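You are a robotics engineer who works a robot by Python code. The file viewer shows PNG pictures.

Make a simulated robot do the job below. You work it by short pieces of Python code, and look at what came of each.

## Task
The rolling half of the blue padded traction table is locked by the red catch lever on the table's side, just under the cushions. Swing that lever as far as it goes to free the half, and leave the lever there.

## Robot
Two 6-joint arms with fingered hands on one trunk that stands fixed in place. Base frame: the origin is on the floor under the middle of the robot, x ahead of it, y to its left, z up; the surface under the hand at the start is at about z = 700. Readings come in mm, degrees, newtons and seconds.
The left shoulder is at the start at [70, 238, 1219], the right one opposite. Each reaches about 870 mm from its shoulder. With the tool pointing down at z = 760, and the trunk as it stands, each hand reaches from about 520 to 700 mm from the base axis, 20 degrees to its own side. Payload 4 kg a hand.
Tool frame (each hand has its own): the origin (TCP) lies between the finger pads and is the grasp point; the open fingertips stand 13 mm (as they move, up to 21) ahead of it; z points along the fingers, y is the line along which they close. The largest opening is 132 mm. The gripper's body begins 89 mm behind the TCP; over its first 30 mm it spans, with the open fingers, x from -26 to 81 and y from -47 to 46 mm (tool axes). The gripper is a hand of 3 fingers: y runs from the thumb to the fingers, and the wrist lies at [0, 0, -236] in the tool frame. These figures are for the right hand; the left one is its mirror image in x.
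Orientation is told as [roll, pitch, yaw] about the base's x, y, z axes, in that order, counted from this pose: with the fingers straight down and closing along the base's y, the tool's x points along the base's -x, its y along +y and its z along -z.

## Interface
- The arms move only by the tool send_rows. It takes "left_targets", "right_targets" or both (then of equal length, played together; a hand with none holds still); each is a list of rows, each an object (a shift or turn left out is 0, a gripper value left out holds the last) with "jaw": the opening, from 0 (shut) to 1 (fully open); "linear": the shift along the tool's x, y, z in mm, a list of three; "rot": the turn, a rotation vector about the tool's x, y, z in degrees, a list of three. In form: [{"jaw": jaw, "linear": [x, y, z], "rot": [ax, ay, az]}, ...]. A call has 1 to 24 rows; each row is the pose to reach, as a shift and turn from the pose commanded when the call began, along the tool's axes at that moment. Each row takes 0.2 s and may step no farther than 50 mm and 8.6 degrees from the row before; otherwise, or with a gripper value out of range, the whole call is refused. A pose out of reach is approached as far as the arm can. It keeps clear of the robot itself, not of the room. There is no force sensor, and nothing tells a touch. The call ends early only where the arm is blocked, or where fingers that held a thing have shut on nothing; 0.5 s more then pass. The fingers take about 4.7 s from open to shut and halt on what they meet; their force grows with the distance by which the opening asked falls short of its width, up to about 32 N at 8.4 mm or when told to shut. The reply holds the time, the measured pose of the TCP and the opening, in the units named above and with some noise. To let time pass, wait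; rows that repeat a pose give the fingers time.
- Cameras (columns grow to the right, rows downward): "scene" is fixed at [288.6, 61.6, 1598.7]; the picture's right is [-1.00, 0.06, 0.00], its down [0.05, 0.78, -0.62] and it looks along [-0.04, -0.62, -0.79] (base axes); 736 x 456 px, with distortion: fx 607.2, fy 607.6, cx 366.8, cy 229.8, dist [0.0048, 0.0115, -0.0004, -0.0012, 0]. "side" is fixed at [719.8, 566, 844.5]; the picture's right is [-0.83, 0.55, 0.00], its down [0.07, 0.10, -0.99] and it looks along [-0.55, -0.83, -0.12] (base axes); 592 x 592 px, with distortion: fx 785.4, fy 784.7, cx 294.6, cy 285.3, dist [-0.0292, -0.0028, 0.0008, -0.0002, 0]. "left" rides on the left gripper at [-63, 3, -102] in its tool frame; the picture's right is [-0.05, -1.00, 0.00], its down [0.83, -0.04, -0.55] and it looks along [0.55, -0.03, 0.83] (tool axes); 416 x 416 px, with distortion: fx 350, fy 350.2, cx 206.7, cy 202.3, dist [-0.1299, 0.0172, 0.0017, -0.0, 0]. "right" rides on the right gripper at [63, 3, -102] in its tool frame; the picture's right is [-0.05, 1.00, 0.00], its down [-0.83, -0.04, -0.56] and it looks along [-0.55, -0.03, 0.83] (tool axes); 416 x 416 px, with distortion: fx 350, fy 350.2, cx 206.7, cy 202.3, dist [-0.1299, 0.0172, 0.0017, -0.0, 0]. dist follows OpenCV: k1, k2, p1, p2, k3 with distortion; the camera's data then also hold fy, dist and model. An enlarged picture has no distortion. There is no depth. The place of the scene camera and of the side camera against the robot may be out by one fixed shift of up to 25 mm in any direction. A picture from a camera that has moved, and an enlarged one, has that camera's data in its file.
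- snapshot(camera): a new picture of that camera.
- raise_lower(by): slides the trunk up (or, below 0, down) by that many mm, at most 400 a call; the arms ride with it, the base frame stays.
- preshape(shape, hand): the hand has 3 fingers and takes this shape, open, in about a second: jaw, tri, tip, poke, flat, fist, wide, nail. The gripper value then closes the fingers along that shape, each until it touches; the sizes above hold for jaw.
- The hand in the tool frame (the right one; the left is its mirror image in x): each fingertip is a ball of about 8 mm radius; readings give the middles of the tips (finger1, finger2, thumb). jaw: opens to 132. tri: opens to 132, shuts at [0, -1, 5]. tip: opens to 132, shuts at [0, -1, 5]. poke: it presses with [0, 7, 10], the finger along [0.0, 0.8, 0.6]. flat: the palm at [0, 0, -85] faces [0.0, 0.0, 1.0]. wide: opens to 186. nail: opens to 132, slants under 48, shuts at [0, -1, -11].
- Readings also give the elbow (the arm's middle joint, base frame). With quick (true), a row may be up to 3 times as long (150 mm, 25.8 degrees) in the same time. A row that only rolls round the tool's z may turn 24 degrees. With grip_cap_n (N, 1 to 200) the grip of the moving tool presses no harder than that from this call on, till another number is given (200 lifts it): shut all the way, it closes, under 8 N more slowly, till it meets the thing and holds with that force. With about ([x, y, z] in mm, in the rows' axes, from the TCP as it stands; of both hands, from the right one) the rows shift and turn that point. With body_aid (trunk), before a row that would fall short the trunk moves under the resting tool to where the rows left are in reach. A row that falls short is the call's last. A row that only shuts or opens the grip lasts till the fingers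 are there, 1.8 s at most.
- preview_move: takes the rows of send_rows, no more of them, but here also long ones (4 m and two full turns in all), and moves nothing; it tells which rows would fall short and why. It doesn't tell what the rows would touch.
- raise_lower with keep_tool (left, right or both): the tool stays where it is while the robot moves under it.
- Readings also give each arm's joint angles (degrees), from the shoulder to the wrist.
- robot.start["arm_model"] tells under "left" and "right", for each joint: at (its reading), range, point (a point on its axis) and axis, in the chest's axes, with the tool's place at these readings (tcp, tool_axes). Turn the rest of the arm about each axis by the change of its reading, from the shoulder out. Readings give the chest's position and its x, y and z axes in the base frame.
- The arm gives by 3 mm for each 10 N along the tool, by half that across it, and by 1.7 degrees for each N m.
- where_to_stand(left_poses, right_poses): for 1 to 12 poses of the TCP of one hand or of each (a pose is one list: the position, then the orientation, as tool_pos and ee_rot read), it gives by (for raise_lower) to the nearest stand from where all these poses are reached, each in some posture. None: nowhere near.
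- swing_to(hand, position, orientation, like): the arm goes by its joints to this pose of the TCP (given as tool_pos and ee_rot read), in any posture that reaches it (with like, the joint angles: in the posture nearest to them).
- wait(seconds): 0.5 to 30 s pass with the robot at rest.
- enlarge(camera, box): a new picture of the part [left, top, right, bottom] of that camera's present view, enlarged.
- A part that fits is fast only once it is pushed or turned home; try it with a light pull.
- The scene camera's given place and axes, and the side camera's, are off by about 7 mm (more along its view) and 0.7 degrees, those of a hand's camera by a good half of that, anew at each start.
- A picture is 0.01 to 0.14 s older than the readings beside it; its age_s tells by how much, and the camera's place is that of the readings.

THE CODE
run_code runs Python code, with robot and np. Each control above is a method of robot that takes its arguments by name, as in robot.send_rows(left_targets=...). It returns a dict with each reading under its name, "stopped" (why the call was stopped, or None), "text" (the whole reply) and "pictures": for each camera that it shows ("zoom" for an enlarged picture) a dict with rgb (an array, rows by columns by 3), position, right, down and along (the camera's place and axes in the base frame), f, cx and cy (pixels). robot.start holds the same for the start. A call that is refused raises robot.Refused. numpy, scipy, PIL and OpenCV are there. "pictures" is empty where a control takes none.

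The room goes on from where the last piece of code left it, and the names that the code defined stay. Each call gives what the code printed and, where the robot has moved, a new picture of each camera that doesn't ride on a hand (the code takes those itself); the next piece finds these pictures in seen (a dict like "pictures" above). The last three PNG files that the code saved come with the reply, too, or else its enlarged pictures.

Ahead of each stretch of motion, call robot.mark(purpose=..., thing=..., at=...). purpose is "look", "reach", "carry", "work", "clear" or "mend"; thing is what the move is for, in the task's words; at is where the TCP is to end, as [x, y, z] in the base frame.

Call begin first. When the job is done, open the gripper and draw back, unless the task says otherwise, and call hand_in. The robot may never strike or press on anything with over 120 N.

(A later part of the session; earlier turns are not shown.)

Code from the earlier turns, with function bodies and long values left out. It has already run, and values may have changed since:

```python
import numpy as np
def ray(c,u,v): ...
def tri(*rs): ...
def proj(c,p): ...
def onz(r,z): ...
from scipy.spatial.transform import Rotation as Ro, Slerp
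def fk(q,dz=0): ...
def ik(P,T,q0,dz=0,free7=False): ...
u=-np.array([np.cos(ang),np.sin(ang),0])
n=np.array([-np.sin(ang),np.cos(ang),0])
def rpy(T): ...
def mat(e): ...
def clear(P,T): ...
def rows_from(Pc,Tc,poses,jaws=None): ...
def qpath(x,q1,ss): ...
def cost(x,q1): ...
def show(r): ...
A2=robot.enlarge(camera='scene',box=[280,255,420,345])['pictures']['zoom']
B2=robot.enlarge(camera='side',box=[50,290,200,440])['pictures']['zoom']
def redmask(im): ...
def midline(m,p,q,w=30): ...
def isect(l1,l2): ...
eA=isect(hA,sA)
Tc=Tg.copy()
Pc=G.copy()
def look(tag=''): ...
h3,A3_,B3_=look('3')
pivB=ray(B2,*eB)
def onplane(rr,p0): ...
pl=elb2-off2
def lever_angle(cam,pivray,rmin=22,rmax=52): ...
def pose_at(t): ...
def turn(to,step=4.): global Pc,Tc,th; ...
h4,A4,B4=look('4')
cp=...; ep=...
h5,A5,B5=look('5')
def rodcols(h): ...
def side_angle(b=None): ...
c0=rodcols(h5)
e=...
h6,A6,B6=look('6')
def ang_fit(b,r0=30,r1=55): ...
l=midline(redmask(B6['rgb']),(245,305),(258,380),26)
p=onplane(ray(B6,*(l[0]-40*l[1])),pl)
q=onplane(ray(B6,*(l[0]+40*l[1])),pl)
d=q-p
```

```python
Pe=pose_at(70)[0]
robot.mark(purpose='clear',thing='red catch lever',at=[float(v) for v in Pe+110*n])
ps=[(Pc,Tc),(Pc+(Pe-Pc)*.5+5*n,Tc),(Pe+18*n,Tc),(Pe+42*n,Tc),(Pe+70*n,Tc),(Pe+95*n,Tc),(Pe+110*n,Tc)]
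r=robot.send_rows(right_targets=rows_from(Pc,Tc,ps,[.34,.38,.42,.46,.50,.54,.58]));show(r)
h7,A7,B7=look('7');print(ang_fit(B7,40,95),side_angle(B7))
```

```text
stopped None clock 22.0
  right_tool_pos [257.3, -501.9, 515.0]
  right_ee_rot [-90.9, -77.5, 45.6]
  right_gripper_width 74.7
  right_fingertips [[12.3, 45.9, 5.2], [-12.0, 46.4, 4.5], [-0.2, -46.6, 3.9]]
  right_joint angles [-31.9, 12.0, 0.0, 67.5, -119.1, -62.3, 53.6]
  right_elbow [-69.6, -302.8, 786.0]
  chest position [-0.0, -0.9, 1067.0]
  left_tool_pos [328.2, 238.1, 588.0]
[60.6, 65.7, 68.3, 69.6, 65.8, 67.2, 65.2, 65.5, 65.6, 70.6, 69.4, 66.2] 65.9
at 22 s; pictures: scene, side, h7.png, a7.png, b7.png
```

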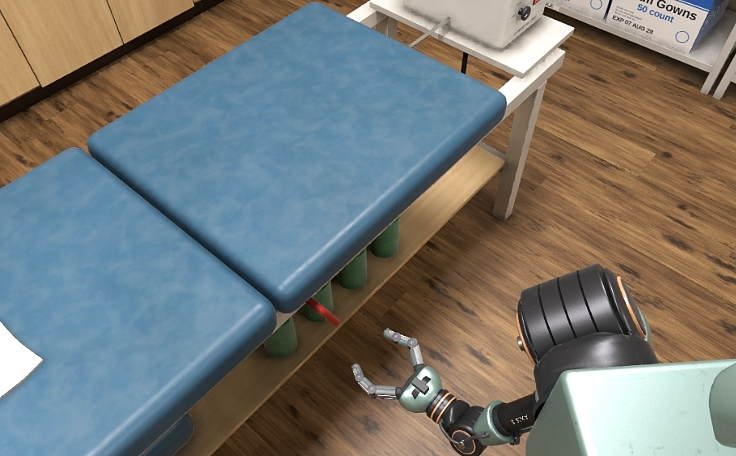

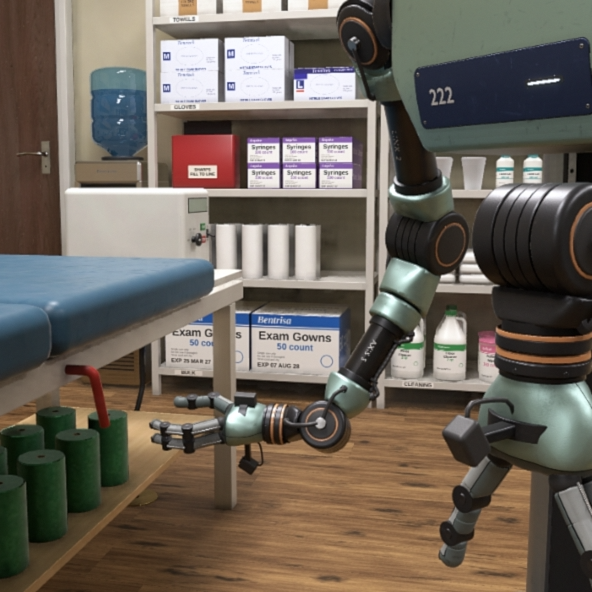

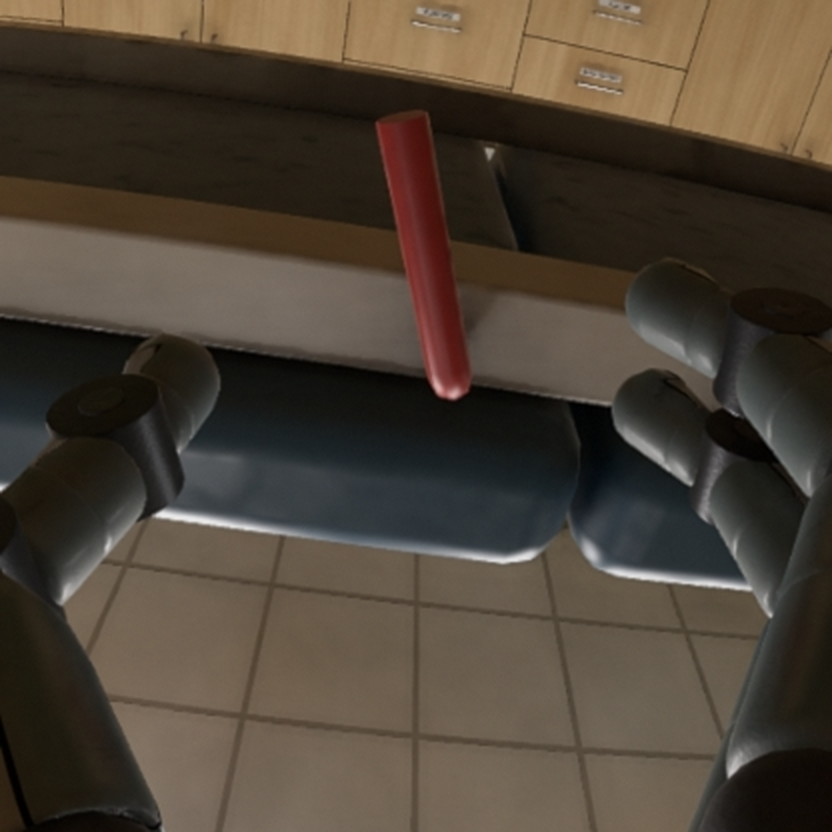

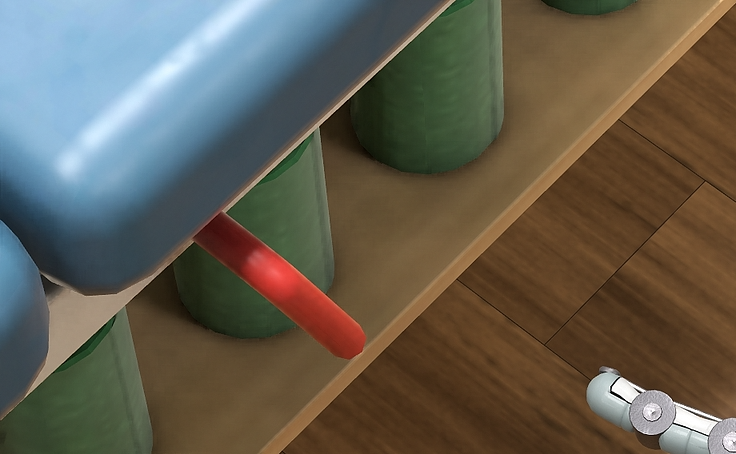

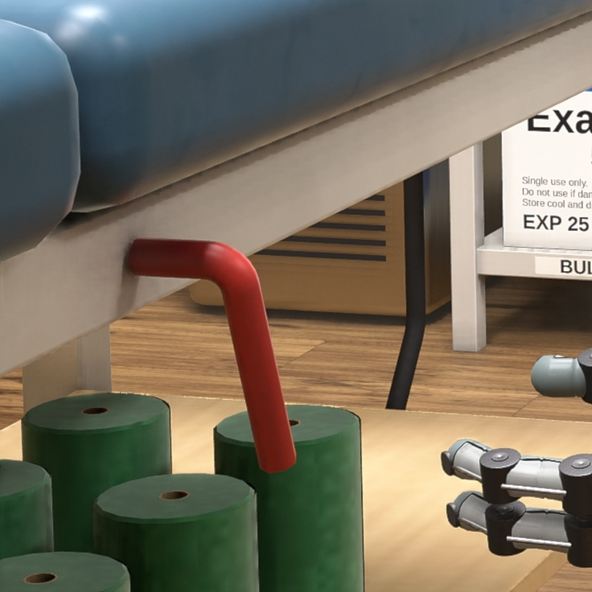

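```python
A8=robot.enlarge(camera='scene',box=[270,255,410,345])['pictures']['zoom']
for a in (A6,A7,A8):
    m=redmask(a['rgb'])[335:362,320:380];v,uu=np.nonzero(m);print(uu.mean()+320,v.mean()+335,uu.max()+320,v.max()+335)
p=tri(ray(A7,348,343),ray(B7,278,465))[0]-pl;print(np.degrees(np.arctan2(-p[2],p@u)),np.linalg.norm(p))
```

```text
344.56753407682777 344.4423791821561 379 359
343.61466821885915 344.52270081490104 379 359
343.5494761350407 344.50756693830033 379 359
70.00006718183832 101.63672423990113
at 22 s; pictures: 062_zoom.png
```

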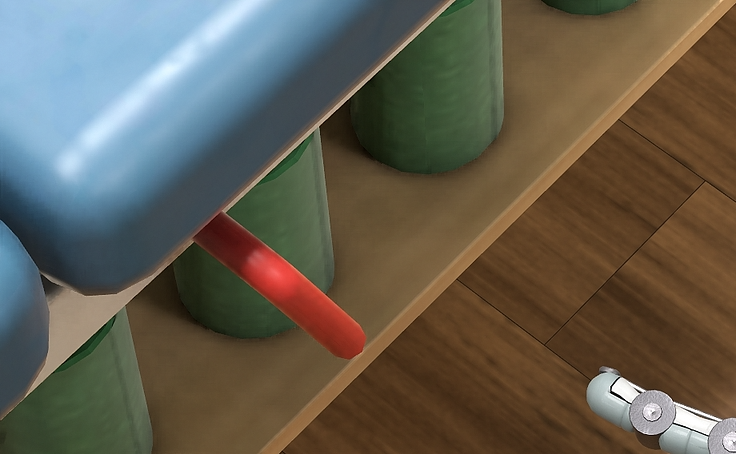

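Request:
hand_in()

```text
Handed in.
```

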